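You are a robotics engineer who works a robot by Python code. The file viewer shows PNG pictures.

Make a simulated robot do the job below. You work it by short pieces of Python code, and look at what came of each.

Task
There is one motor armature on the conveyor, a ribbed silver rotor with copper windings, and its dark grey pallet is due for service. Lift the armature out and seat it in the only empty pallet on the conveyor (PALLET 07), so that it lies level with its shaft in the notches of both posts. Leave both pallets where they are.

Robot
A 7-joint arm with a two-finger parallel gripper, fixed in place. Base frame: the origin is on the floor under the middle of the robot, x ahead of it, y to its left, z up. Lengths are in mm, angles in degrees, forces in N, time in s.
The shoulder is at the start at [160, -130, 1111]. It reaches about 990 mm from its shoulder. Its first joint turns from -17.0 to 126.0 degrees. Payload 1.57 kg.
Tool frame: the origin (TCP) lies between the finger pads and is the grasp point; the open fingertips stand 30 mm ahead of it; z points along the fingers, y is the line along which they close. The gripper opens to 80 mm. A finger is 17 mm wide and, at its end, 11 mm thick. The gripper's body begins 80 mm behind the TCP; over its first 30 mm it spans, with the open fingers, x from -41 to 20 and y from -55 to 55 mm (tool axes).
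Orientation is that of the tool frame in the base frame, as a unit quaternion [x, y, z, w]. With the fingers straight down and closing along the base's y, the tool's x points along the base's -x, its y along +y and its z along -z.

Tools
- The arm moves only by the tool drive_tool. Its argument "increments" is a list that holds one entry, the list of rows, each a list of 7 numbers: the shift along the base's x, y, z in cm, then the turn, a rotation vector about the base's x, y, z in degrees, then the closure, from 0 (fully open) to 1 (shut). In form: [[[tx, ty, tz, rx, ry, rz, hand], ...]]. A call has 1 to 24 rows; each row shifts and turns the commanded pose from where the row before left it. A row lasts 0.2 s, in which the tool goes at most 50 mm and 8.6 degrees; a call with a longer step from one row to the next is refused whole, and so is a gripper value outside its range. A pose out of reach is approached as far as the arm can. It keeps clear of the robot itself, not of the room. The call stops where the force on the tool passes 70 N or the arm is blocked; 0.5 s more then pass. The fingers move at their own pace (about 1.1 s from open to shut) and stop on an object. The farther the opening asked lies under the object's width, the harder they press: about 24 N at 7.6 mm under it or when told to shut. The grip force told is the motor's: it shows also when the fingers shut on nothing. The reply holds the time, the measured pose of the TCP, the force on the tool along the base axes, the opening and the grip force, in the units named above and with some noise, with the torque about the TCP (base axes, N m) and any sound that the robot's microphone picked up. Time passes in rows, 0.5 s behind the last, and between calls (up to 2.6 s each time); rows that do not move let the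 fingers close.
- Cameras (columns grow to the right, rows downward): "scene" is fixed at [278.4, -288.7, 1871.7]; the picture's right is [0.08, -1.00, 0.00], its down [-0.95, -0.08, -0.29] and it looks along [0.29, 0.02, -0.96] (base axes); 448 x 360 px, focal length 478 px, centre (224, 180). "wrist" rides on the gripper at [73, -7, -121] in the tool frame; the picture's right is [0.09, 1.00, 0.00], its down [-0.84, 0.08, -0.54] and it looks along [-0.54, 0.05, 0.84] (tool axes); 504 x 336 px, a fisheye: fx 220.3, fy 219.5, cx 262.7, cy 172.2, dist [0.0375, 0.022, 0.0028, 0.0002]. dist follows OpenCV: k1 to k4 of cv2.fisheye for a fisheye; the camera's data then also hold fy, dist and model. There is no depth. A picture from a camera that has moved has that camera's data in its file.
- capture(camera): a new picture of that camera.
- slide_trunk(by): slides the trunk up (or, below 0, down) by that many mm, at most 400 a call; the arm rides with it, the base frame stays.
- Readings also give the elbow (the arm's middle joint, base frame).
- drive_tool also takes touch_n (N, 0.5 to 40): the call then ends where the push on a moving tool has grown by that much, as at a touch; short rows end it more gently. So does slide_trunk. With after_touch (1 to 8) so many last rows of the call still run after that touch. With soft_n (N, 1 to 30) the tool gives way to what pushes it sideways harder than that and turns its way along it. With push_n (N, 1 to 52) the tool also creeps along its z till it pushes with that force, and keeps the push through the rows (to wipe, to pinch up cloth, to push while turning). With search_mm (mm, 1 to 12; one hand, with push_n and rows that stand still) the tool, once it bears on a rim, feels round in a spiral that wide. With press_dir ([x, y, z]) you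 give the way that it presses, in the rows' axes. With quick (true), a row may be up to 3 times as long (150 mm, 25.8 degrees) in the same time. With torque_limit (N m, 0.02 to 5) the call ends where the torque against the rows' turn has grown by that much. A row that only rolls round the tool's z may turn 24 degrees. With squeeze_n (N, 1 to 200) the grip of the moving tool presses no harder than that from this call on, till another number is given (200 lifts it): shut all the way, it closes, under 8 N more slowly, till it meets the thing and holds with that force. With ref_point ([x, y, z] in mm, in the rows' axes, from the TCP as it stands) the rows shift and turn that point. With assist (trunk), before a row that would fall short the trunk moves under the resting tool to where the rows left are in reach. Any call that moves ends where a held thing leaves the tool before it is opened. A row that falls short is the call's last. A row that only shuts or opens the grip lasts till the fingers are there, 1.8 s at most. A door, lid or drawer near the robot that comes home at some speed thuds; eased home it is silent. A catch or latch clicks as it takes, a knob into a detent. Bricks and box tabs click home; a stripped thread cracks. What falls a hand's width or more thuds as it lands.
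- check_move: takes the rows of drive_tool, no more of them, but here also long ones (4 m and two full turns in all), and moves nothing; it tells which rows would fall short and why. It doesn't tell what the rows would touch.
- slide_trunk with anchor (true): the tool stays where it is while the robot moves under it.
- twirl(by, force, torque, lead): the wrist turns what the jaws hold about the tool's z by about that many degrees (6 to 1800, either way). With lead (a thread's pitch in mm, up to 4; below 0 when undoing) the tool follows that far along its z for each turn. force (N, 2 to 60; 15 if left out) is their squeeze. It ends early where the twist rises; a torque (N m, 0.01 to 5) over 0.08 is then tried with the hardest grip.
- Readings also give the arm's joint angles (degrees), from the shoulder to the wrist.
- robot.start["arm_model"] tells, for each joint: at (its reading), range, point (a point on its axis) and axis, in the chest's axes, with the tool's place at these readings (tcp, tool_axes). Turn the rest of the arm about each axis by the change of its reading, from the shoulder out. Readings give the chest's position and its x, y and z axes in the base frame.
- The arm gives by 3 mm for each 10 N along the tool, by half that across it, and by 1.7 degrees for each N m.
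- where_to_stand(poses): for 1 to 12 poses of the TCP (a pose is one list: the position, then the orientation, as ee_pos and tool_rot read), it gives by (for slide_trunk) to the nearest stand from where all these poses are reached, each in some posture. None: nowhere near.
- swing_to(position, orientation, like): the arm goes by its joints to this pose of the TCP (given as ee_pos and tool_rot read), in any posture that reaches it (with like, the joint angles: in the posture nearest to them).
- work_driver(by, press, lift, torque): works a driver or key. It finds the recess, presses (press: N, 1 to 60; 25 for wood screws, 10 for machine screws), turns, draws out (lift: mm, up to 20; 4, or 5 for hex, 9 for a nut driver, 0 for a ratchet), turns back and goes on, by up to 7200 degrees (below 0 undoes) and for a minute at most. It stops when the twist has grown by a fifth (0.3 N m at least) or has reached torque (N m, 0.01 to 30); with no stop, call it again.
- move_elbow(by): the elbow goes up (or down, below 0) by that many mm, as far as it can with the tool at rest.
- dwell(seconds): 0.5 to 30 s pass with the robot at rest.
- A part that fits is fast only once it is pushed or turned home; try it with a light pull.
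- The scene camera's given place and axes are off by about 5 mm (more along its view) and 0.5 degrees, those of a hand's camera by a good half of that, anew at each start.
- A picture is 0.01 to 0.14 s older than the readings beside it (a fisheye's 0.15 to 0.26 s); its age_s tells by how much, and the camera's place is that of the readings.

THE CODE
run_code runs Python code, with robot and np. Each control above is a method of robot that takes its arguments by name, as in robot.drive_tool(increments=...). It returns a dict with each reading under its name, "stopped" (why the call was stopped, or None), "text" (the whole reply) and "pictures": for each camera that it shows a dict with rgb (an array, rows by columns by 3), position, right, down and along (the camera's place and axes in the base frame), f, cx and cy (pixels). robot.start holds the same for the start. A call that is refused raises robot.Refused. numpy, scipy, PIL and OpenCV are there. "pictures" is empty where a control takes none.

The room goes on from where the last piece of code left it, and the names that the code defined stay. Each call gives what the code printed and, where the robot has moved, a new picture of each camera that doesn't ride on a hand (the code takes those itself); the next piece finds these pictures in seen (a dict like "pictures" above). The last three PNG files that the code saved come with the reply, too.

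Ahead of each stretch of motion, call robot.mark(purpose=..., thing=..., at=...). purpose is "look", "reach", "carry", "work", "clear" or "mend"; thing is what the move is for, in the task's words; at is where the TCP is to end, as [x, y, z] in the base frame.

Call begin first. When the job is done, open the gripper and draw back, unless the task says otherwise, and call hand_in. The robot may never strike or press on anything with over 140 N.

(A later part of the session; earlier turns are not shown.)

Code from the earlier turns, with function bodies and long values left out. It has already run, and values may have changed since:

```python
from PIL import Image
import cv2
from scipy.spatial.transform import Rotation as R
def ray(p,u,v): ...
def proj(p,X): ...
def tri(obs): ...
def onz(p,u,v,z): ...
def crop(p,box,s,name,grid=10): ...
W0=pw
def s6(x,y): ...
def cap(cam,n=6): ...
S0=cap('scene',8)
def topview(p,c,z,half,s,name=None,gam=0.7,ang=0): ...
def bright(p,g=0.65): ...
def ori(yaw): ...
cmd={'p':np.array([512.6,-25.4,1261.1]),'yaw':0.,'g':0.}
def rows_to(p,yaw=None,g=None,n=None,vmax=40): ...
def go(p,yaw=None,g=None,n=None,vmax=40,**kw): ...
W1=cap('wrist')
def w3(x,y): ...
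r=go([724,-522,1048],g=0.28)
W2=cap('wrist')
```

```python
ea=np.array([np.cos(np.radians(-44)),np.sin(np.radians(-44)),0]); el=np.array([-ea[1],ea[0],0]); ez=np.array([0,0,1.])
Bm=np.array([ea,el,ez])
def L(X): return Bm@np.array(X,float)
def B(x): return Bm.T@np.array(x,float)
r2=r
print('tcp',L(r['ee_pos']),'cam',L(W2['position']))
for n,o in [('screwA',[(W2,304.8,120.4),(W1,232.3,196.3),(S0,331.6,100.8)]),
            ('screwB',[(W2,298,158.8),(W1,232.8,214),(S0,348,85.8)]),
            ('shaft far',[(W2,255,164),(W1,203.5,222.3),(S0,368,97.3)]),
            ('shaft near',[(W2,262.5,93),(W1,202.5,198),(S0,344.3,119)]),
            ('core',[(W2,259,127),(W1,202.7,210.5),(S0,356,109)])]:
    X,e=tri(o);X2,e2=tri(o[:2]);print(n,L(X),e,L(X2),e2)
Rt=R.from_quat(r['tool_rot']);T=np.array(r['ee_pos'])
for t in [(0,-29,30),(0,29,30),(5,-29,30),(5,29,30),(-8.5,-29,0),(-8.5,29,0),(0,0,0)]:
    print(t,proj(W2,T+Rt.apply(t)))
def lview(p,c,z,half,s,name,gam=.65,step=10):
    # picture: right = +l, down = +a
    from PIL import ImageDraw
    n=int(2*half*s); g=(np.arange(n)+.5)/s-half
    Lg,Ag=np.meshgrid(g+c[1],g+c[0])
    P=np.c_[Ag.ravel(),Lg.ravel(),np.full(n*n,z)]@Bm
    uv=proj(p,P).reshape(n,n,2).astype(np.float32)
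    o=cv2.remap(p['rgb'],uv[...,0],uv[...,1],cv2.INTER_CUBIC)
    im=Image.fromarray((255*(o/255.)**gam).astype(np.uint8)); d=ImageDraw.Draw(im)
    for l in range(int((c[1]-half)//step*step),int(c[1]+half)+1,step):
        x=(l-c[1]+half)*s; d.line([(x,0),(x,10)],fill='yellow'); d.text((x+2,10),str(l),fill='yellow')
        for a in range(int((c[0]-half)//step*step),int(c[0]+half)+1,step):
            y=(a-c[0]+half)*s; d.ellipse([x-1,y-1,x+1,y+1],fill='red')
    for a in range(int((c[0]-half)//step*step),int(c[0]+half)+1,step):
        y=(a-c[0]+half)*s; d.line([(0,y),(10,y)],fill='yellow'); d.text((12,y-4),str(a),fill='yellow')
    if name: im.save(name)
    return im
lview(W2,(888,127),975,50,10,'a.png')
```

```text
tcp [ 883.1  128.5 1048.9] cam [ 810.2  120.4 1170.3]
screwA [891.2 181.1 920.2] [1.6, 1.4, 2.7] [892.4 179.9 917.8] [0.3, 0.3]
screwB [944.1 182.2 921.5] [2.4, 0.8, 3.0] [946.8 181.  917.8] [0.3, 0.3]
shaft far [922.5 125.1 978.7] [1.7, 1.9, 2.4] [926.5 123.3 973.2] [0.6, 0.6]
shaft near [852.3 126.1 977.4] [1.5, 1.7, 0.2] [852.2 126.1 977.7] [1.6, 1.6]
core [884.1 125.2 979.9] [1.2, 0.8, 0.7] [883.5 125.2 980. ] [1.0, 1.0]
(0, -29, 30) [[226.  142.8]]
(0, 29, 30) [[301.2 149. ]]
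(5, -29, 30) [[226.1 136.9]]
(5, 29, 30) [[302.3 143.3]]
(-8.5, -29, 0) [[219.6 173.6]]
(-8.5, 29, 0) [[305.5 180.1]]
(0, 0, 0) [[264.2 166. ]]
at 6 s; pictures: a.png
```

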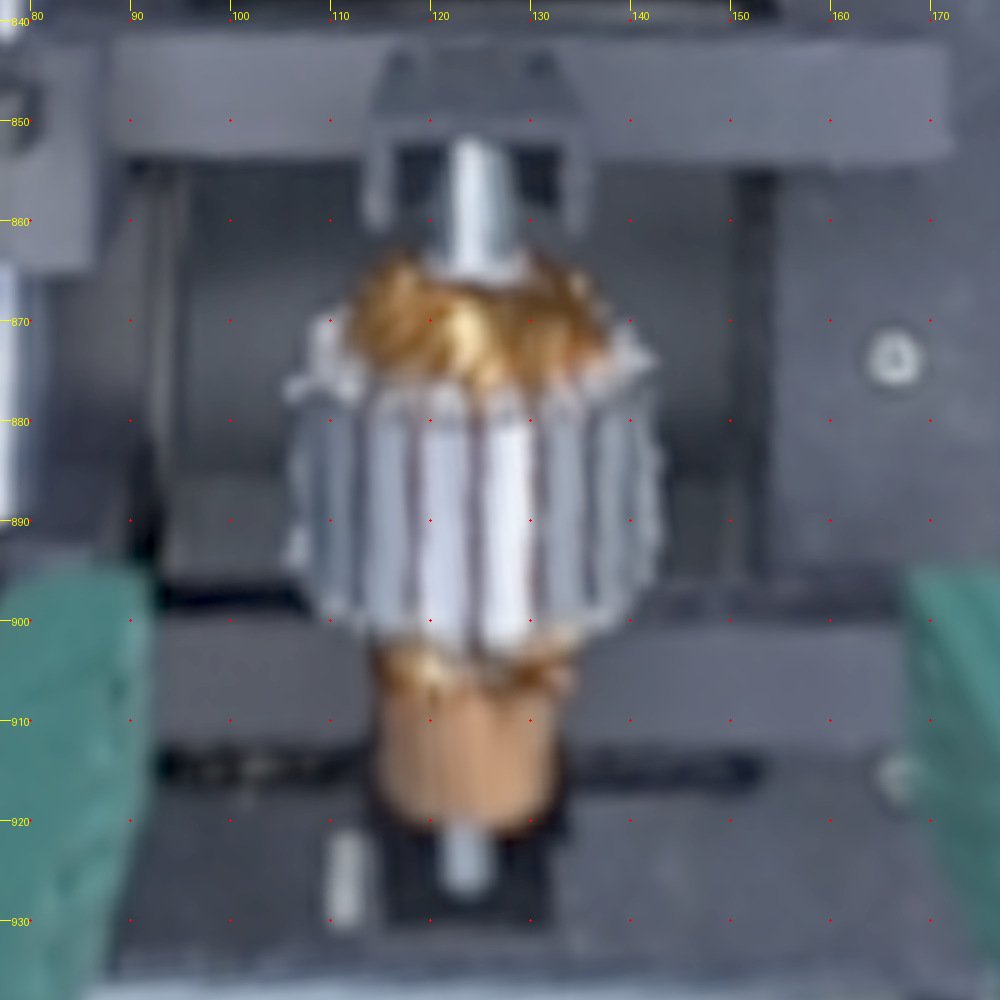

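```python
r=go(B([884.2,124.4,977.5]),yaw=-44.6,n=6)
robot.capture(camera='wrist')
W3=cap('wrist'); r3=r
print(L(r['ee_pos']),L(W3['position']))
crop(bright(W3),(195,85,335,235),7,'b.png')
lview(W3,(888,127),975,50,10,'a.png')
```

```text
time: 7.9
ee_pos: [722.6, -523.3, 975.6]
tool_rot: [0.379, 0.925, 0.002, -0.001]
ft_force: [0.6, -0.6, 0.5]
ft_torque: [0.03, -0.01, -0.03]
opening: 58.1
finger_force: 0.1
joint angles: [47.4, 55.8, 26.0, 61.9, -23.1, 67.1, 21.9]
elbow: [414.2, -378.1, 1308.9]
joints allow a turn about the tool's z of: [180.0, -210.0]
trunk travel left (down, up): [-686.0, 104.0]
chest position: [161.0, -0.3, 1110.6]
chest axes: [[1.0, 0.0, -0.0006], [0.0, 1.0, 0.0004], [0.0006, -0.0004, 1.0]]
[883.3 125.5 975.6] [ 810.9  118.2 1098.9]
at 8 s; pictures: scene, b.png, a.png
```

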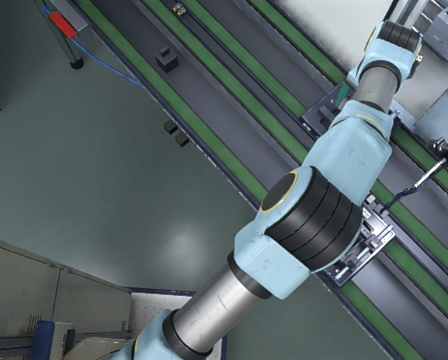

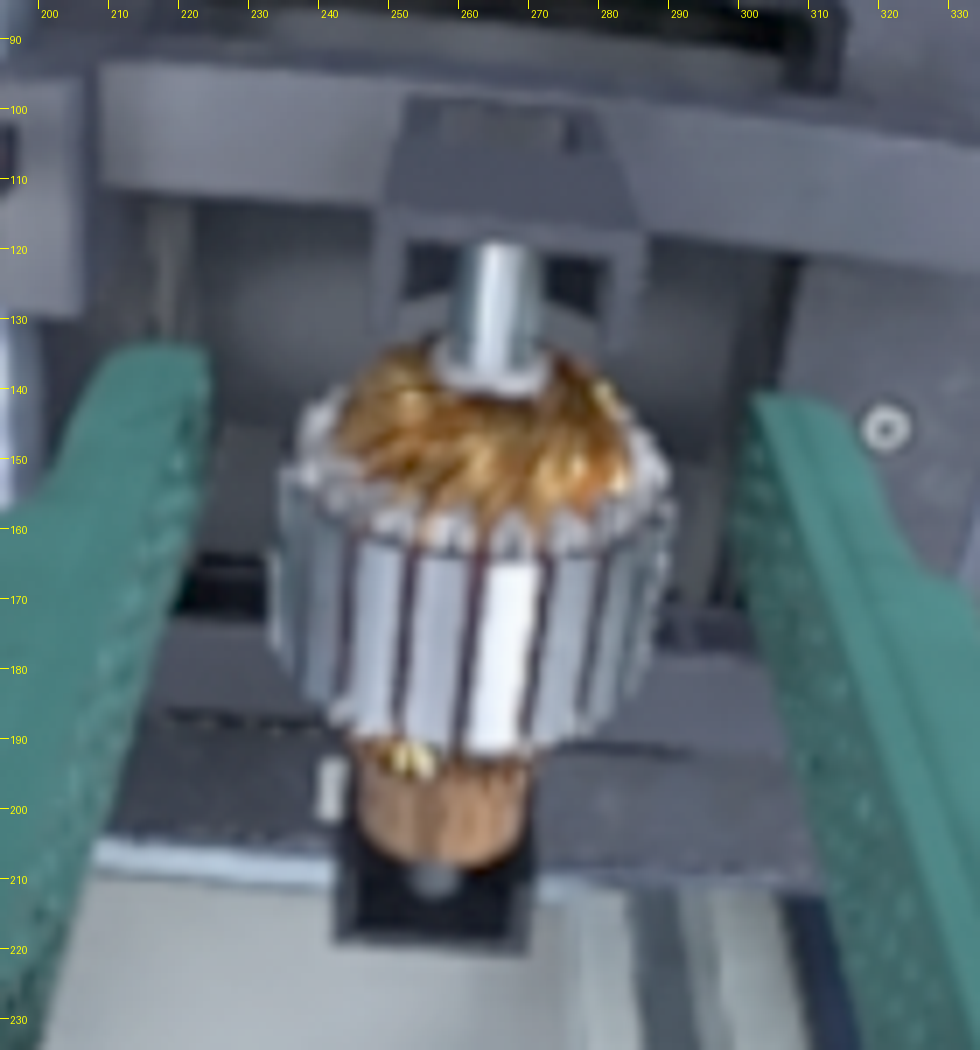

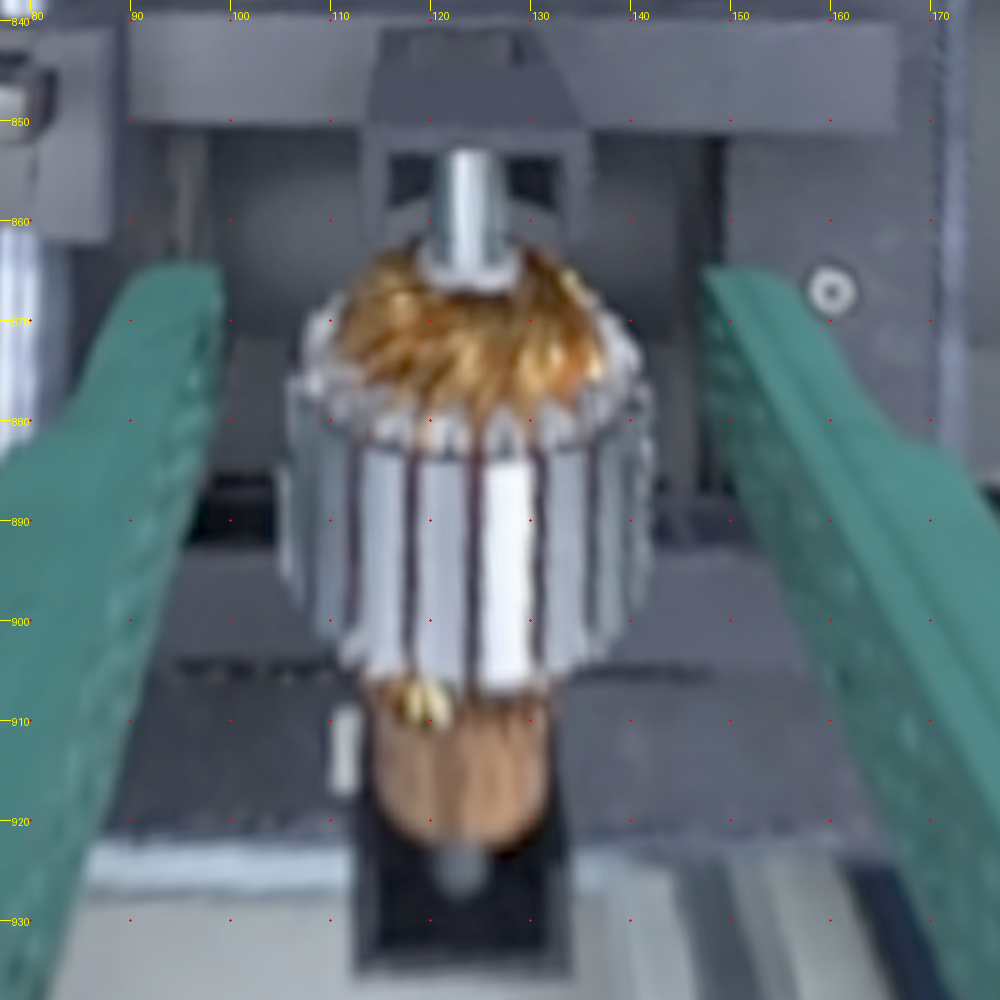

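```python
r=robot.drive_tool(increments=[[[0,0,0,0,0,0,1.0]]]); cmd['g']=1.0
print(r['text']); r4=r
robot.capture(camera='wrist')
W4=cap('wrist')
print(L(r['ee_pos']),L(W4['position']),L(r['ft_force']))
crop(bright(W4),(195,85,335,235),7,'b.png')
lview(W4,(888,127),975,50,10,'a.png')
```

```text
time: 8.7
ee_pos: [723.0, -524.8, 977.5]
tool_rot: [0.379, 0.926, 0.001, -0.002]
ft_force: [-1.2, -1.9, -0.6]
mean force: [-0.6, -0.49, 0.14]
ft_torque: [-0.02, -0.02, -0.06]
opening: 36.4
finger_force: 23.9
joint angles: [47.4, 55.7, 26.0, 61.8, -23.0, 67.2, 21.9]
elbow: [414.2, -378.1, 1308.9]
joints allow a turn about the tool's z of: [180.0, -210.0]
trunk travel left (down, up): [-686.0, 104.0]
chest position: [160.9, -0.4, 1110.7]
chest axes: [[1.0, 0.0, -0.0005], [0.0, 1.0, 0.0004], [0.0005, -0.0004, 1.0]]
[884.6 124.7 977.5] [ 810.6  119.3 1098.8] [ 0.5 -2.2 -0.6]
at 9 s; pictures: scene, b.png, a.png
```

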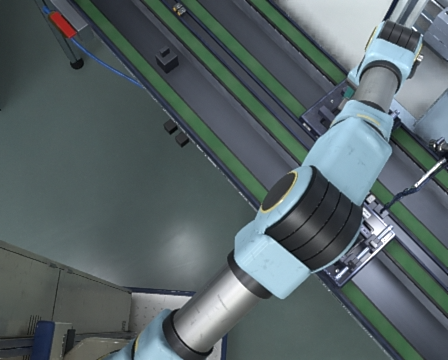

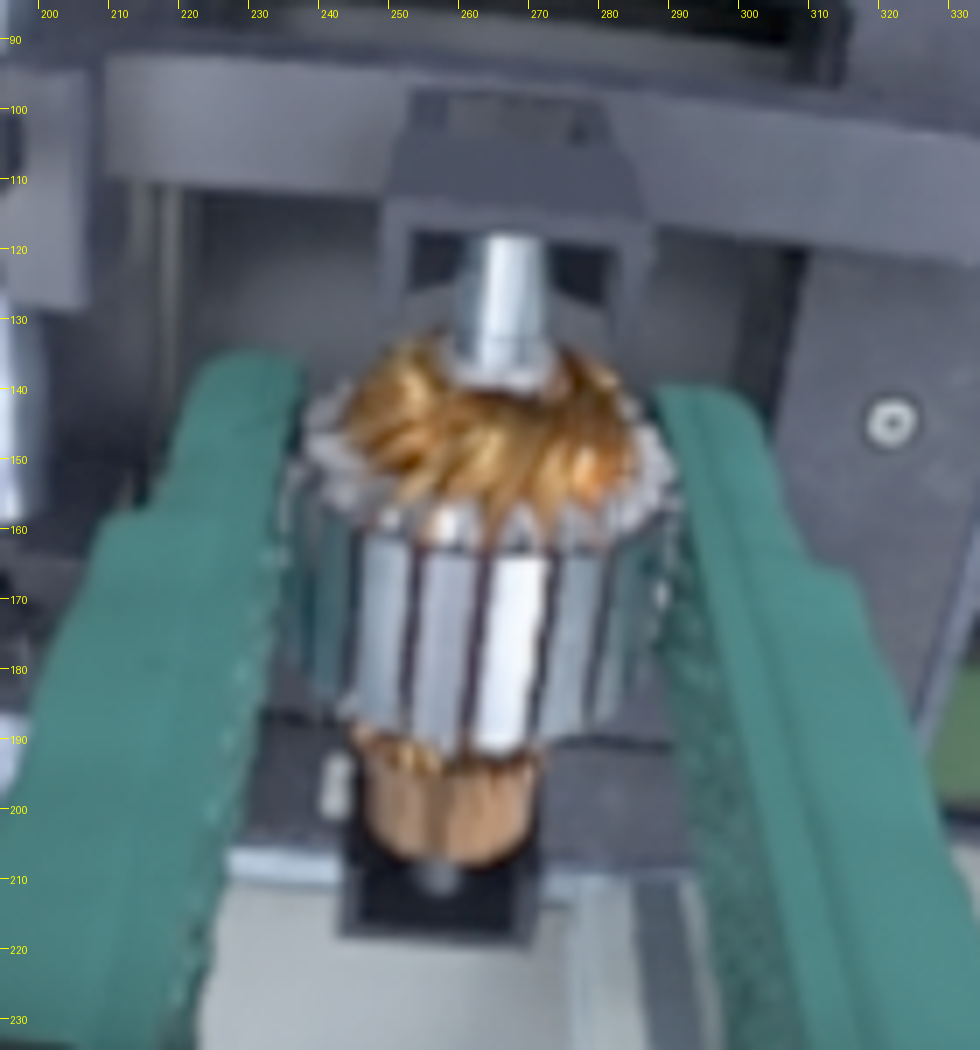

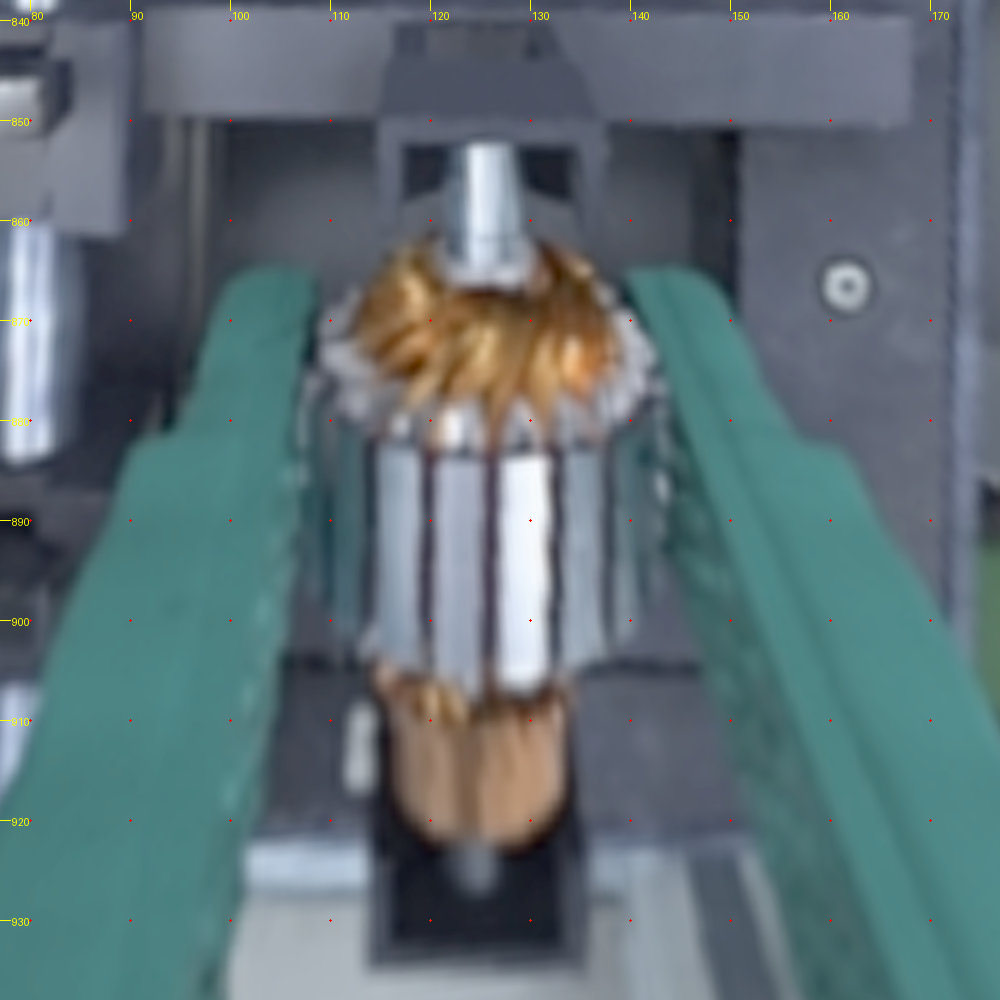

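```python
cs=[robot.capture(camera='wrist') for _ in range(5)]
print(cs[0].keys())
for c in cs: print(L(c['pictures']['wrist']['position']),c['pictures']['wrist']['along']*1000,c.get('time'))
print('stalk base',L(tri([(W2,*w3(340,100)),(W1,126,150),(S0,381,210)])[0]))
print('bend',L([529.5,-595.3,1088.4]))
print('sensor',L(tri([(S0,431,143),(W1,*w3(330,722)),(W2,*w3(92,523))])[0]))
a=lview(W1,(697,-33),981,60,7,None); b=lview(S0,(697,-33),981,60,7,None)
c=lview(W1,(888,125),981,60,7,None); d=lview(S0,(888,125),981,60,7,None)
Image.fromarray(np.vstack([np.hstack([a,b]),np.hstack([c,d])])).save('a.png')
```

```text
dict_keys(['stopped', 'text', 'taken', 'pictures'])
[ 810.6  119.3 1098.8] [ 420.  -343.3 -840.1] None
[ 810.6  119.3 1098.8] [ 420.  -343.3 -840.1] None
[ 810.6  119.3 1098.8] [ 420.  -343.3 -840.1] None
[ 810.6  119.3 1098.8] [ 420.  -343.3 -840.1] None
[ 810.6  119.3 1098.8] [ 420.  -343.3 -840.1] None
stalk base [792.8 -57.5 917. ]
bend [ 794.4  -60.4 1088.4]
sensor [ 877.2  -24.7 1089.6]
at 9 s; pictures: a.png
```

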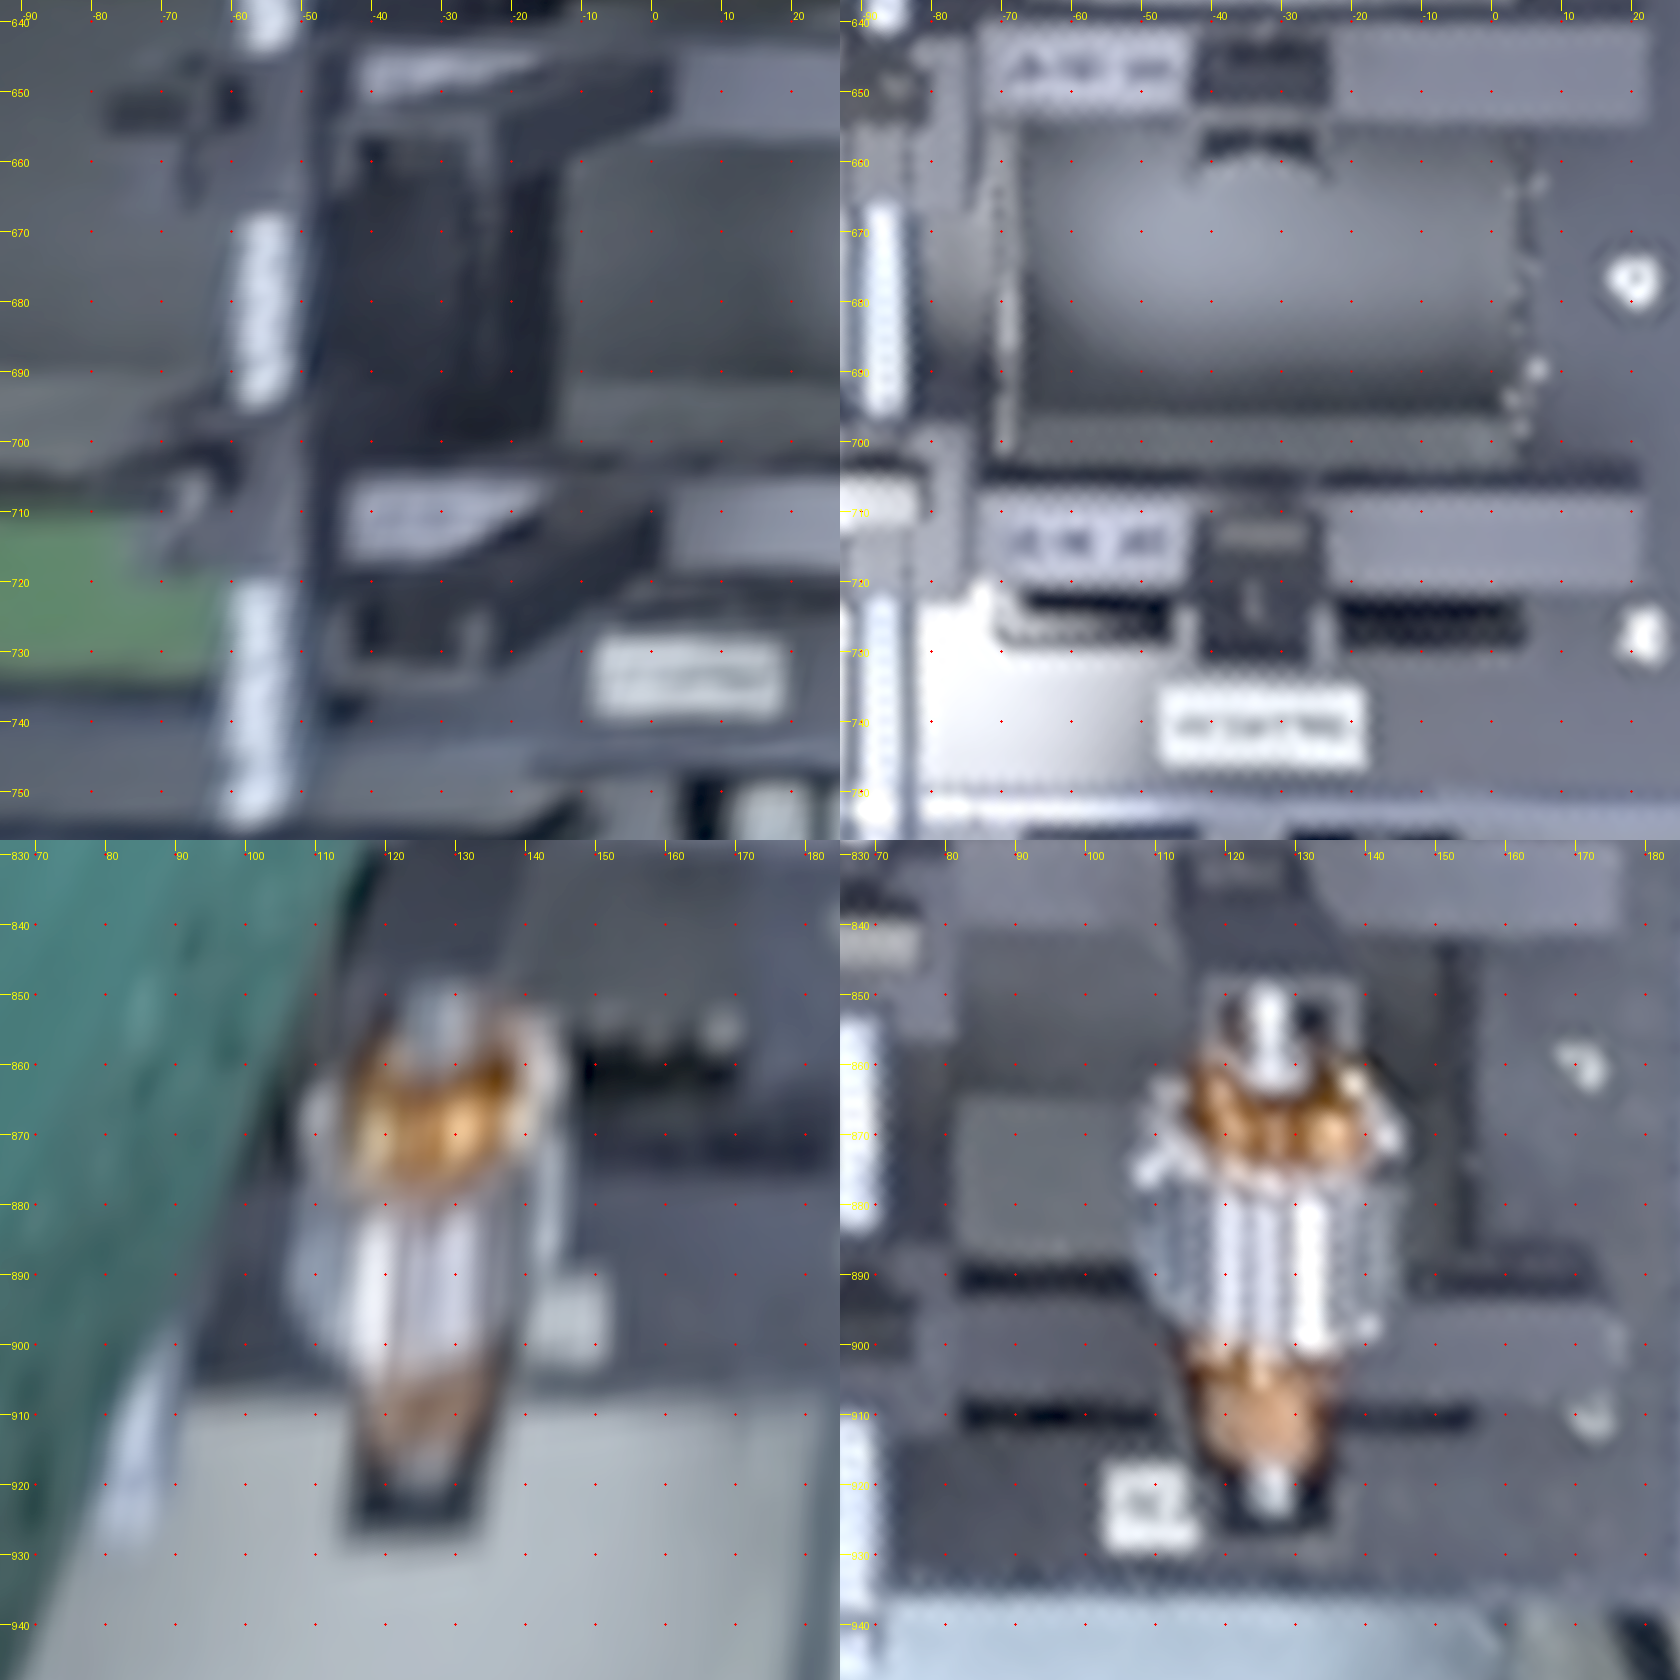

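```python
def path(pts,dyaw=0,**kw):
    pts=[B(x) for x in pts]; prev=cmd['p'].copy(); rows=[]
    ls=np.linalg.norm(np.diff([prev]+pts,axis=0),axis=1)
    for P,l in zip(pts,ls):
        rows.append([*((P-prev)/10).tolist(),0,0,float(dyaw*l/max(ls.sum(),1e-9)),cmd['g']]); prev=P
    r=robot.drive_tool(increments=[rows],**kw)
    cmd['p']=prev; cmd['yaw']+=dyaw
    if r['stopped']: cmd['p']=np.array(r['ee_pos'],float)
    print(r['text']); print('local',L(r['ee_pos']),'cmd',L(cmd['p']),'F',L(r['ft_force'])); return r
G=L(cmd['p']).copy()
tgt=G+np.array([-194.8,-159.5,0])
robot.mark(purpose='carry',thing='motor armature',at=B(tgt).round(1).tolist())
way=tgt+np.array([58,56,66])
zs=[2,7,15,28,43,55,62,66,66,66,66,66]
hs=[0,0,0,.01,.06,.17,.33,.52,.70,.86,.96,1]
pts=[[*(G[:2]+(way[:2]-G[:2])*h),G[2]+z] for h,z in zip(hs,zs)]
r=path(pts); r5=r
robot.capture(camera='wrist')
W5=cap('wrist')
Image.fromarray(bright(W5,.8)['rgb']).resize((1512,1008),Image.BICUBIC).save('w.png')
crop(bright(W5),(195,85,335,235),7,'b.png')
lview(W5,(693,-33),981,55,10,'a.png')
```

```text
time: 11.6
ee_pos: [549.8, -505.0, 1043.4]
tool_rot: [0.379, 0.926, 0.002, -0.002]
ft_force: [0.0, 0.5, -1.5]
ft_torque: [0.01, -0.04, 0.0]
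opening: 36.5
finger_force: 23.9
joint angles: [66.2, 31.9, 31.0, 96.8, -18.9, 56.8, 16.0]
elbow: [274.7, -343.9, 1433.6]
joints allow a turn about the tool's z of: [220.0, -220.0]
trunk travel left (down, up): [-686.0, 104.0]
chest position: [160.8, -0.3, 1110.6]
chest axes: [[1.0, 0.0, -0.0005], [0.0, 1.0, 0.0004], [0.0005, -0.0004, 1.0]]
local [ 746.3   18.7 1043.4] cmd [ 747.4   20.9 1043.5] F [-0.3  0.4 -1.5]
at 12 s; pictures: scene, w.png, b.png, a.png
```

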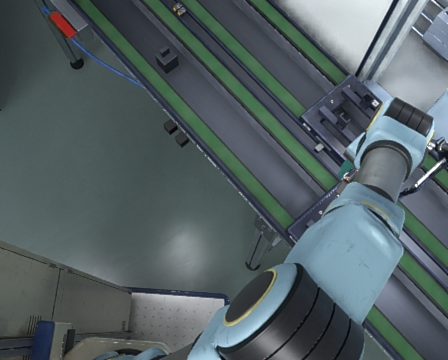

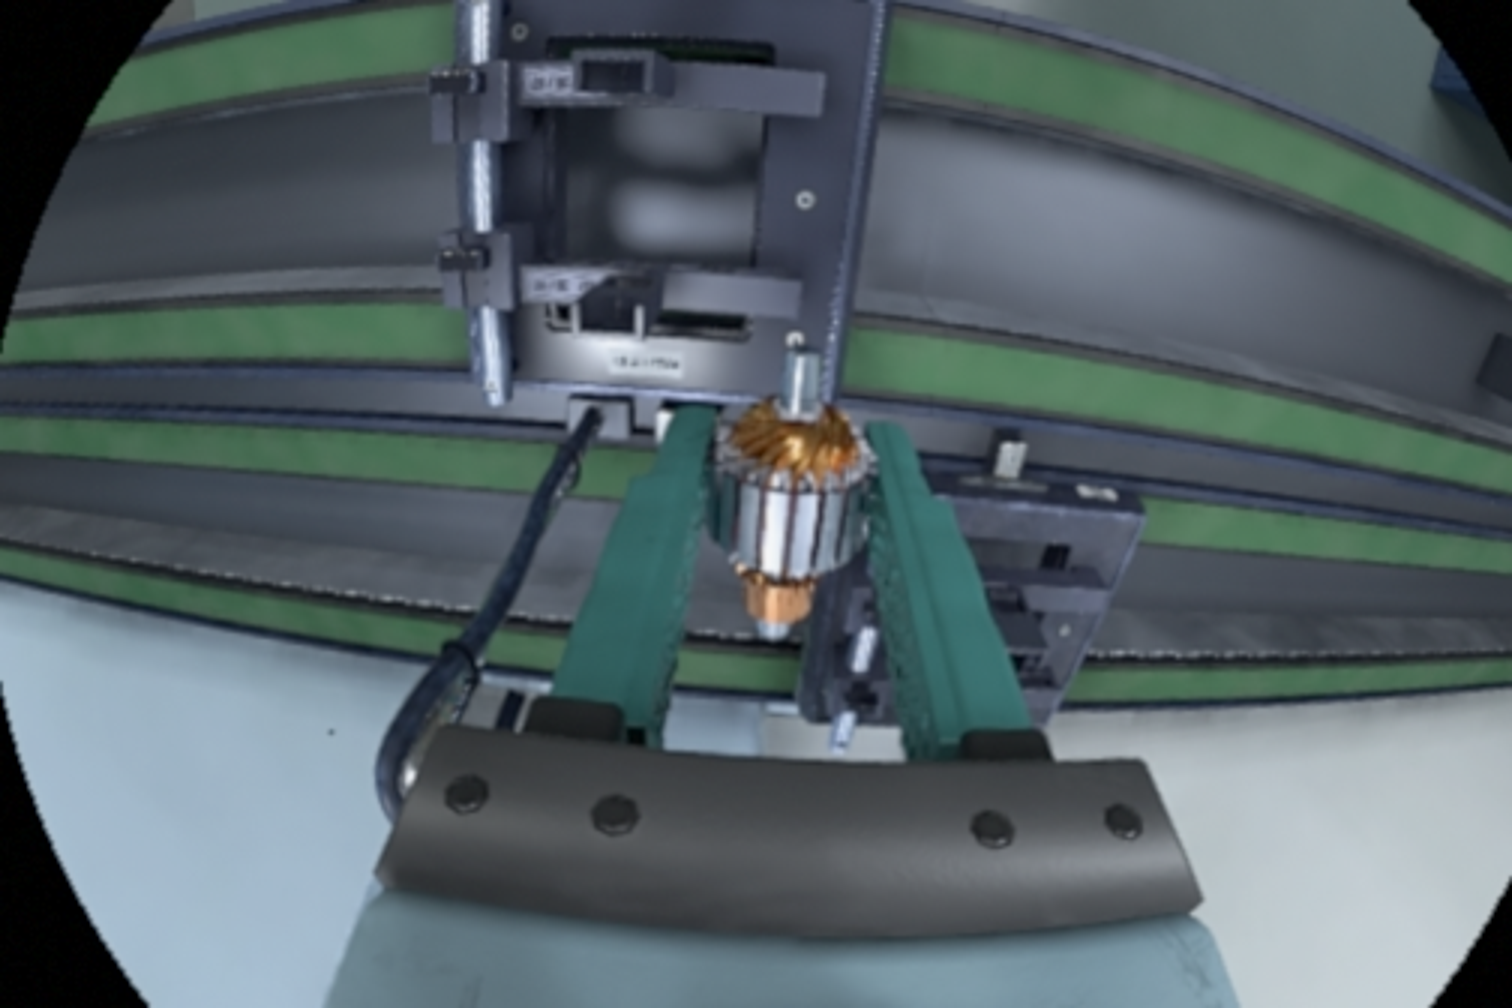

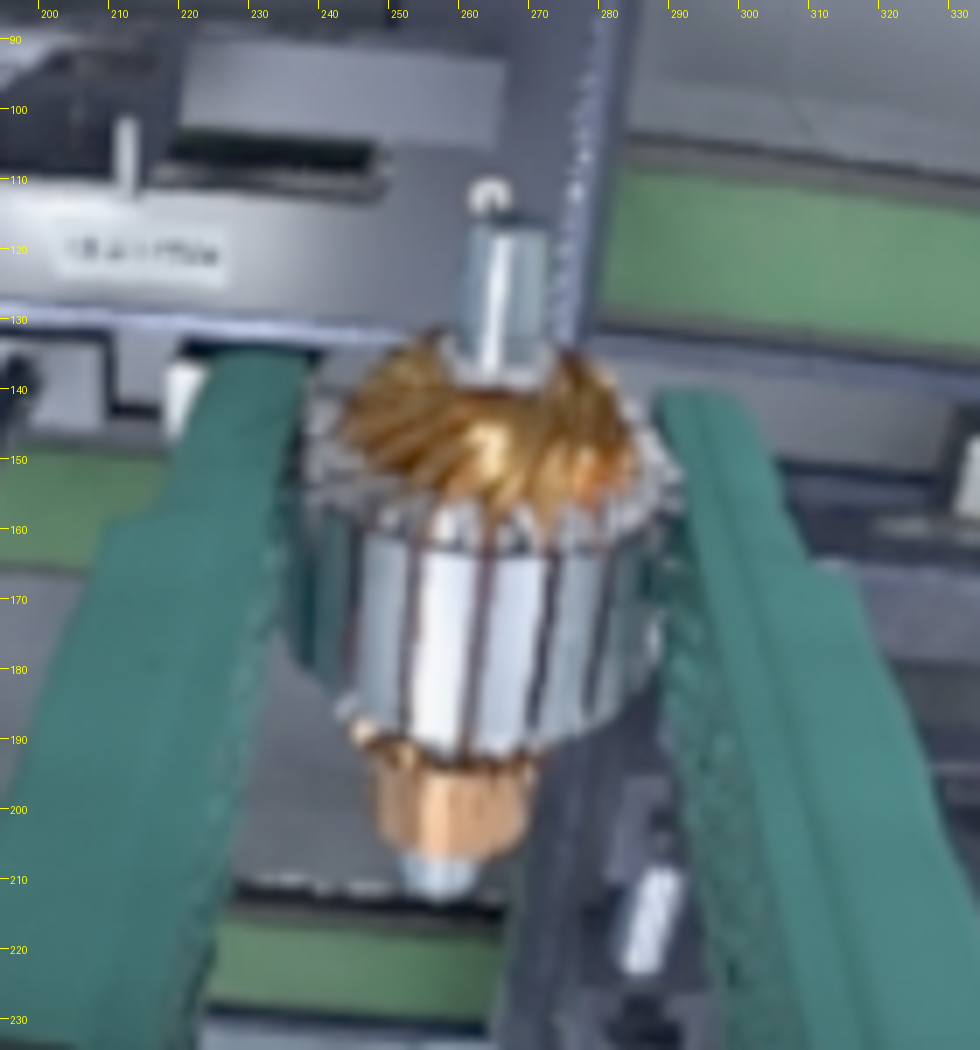

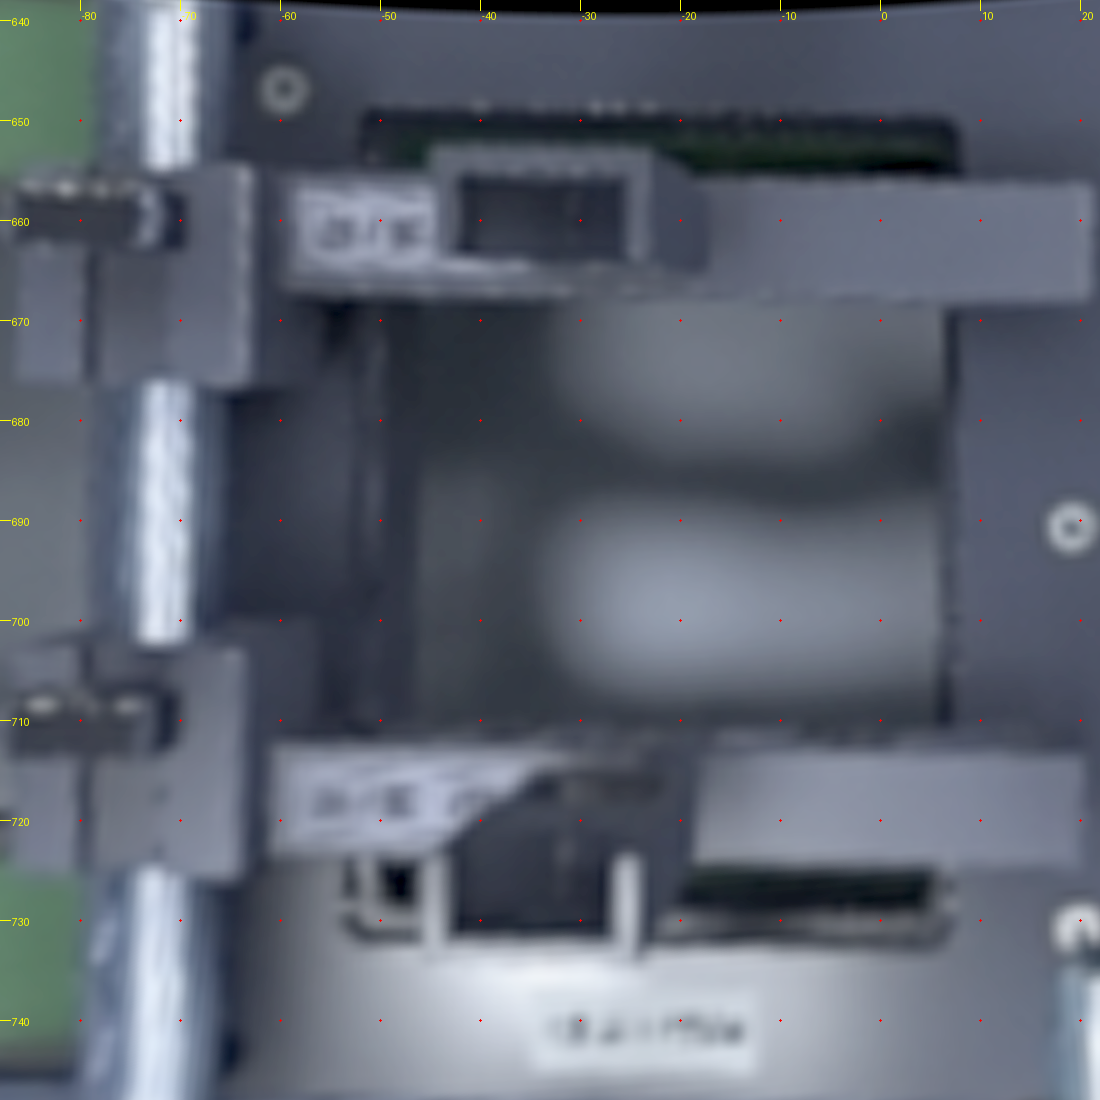

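```python
tgt=G+np.array([-195.0,-159.4,0])
c0=L(cmd['p'])
hs=[.08,.3,.6,.84,.96,1,1,1]
zs=[66,65,61,52,40,28,20,17]
r=path([[*(c0[:2]+(tgt[:2]-c0[:2])*h),G[2]+z] for h,z in zip(hs,zs)]); r6=r
robot.capture(camera='wrist')
W6=cap('wrist',8)
print(L(W6['position']))
crop(bright(W6),(195,75,335,225),7,'b.png')
# compare with nominal (noise-free) camera poses
def nominal(p,tcp_local,ref=None):
    q=dict(p)
    for k in ('right','down','along'): q[k]=np.mean([x[k] for x in (W3,W4,W5,W6)],0)
    q['position']=B(np.array(tcp_local)+np.array([-73.2,-6.0,121.5])); return q
N4=nominal(W4,G); N6=nominal(W6,G+[0,0,17])
a=lview(N4,(858,125),981,22,20,None,step=5); b=lview(N6,(858,125),981,22,20,None,step=5)
Image.fromarray(np.hstack([a,b])).save('a.png')
```

```text
time: 13.4
ee_pos: [470.5, -504.8, 994.1]
tool_rot: [0.379, 0.926, 0.002, -0.002]
ft_force: [0.9, -0.6, -1.3]
ft_torque: [0.01, 0.03, 0.0]
opening: 36.5
finger_force: 24.1
joint angles: [72.8, 29.1, 28.6, 110.6, -19.1, 45.2, 11.0]
elbow: [244.1, -339.5, 1445.4]
joints allow a turn about the tool's z of: [230.0, -220.0]
trunk travel left (down, up): [-686.0, 104.0]
chest position: [160.8, -0.3, 1110.6]
chest axes: [[1.0, 0.0, -0.0004], [0.0, 1.0, 0.0004], [0.0004, -0.0004, 1.0]]
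local [689.1 -36.3 994.1] cmd [689.2 -35.  994.5] F [ 1.1  0.2 -1.3]
[ 616.5  -42.2 1115.3]
at 13 s; pictures: scene, b.png, a.png
```

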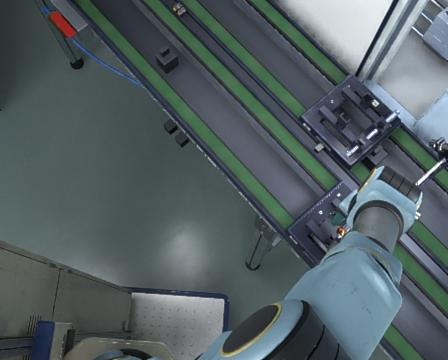

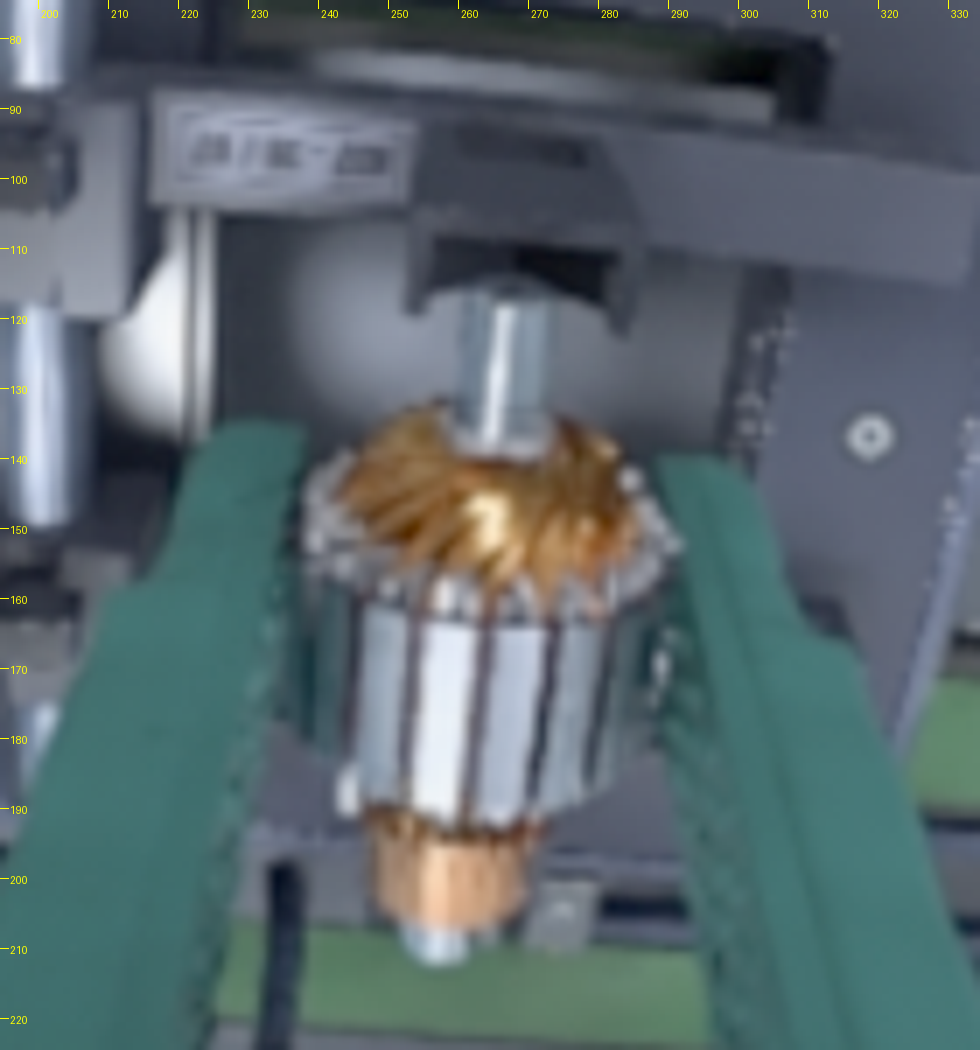

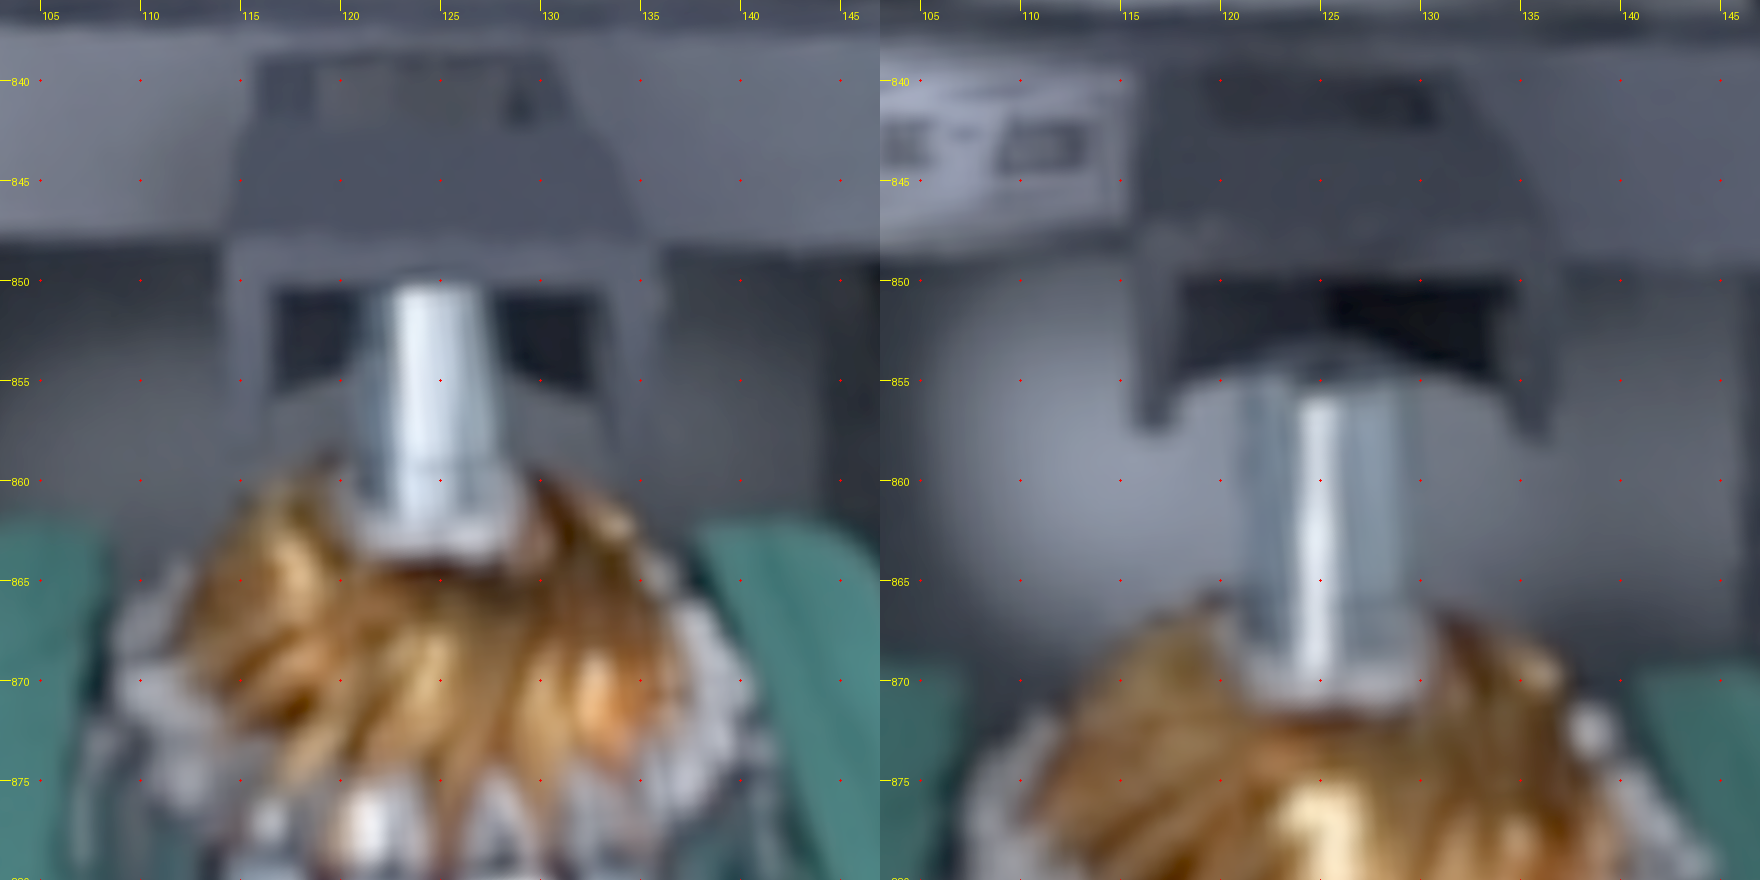

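```python
print(L(onz(N4,321.8,144.8,918)),L(onz(N6,318.6,136.9,918)))
tgt=tgt+np.array([-0.6,1.3,0])
r=path([[tgt[0],tgt[1],G[2]+z] for z in (15.5,13.5,11.5,9.5,7.5,5.5,3.5,2,0.7,-0.5)],touch_n=4); r7=r
print(r['stopped'])
robot.capture(camera='wrist')
W7=cap('wrist',8)
a=crop(bright(W4),(215,85,315,235),8,'b.png'); b=crop(bright(W7),(215,85,315,235),8,'b.png')
Image.fromarray(np.hstack([a,b])).save('b.png')
```

```text
[891.9 180.4 918. ] [891.2 181.1 918. ]
time: 15.7
ee_pos: [470.7, -503.2, 978.2]
tool_rot: [0.379, 0.926, 0.002, -0.002]
ft_force: [0.7, 1.1, -0.3]
ft_torque: [0.03, -0.01, -0.01]
opening: 36.5
finger_force: 24.2
joint angles: [71.7, 30.7, 27.6, 111.1, -20.1, 43.2, 12.0]
elbow: [252.6, -349.7, 1440.0]
joints allow a turn about the tool's z of: [230.0, -220.0]
trunk travel left (down, up): [-686.0, 104.0]
chest position: [160.8, -0.2, 1110.6]
chest axes: [[1.0, 0.0, -0.0004], [0.0, 1.0, 0.0003], [0.0004, -0.0003, 1.0]]
local [688.1 -35.  978.2] cmd [688.6 -33.7 977. ] F [-0.3  1.3 -0.3]
None
at 16 s; pictures: scene, b.png
```

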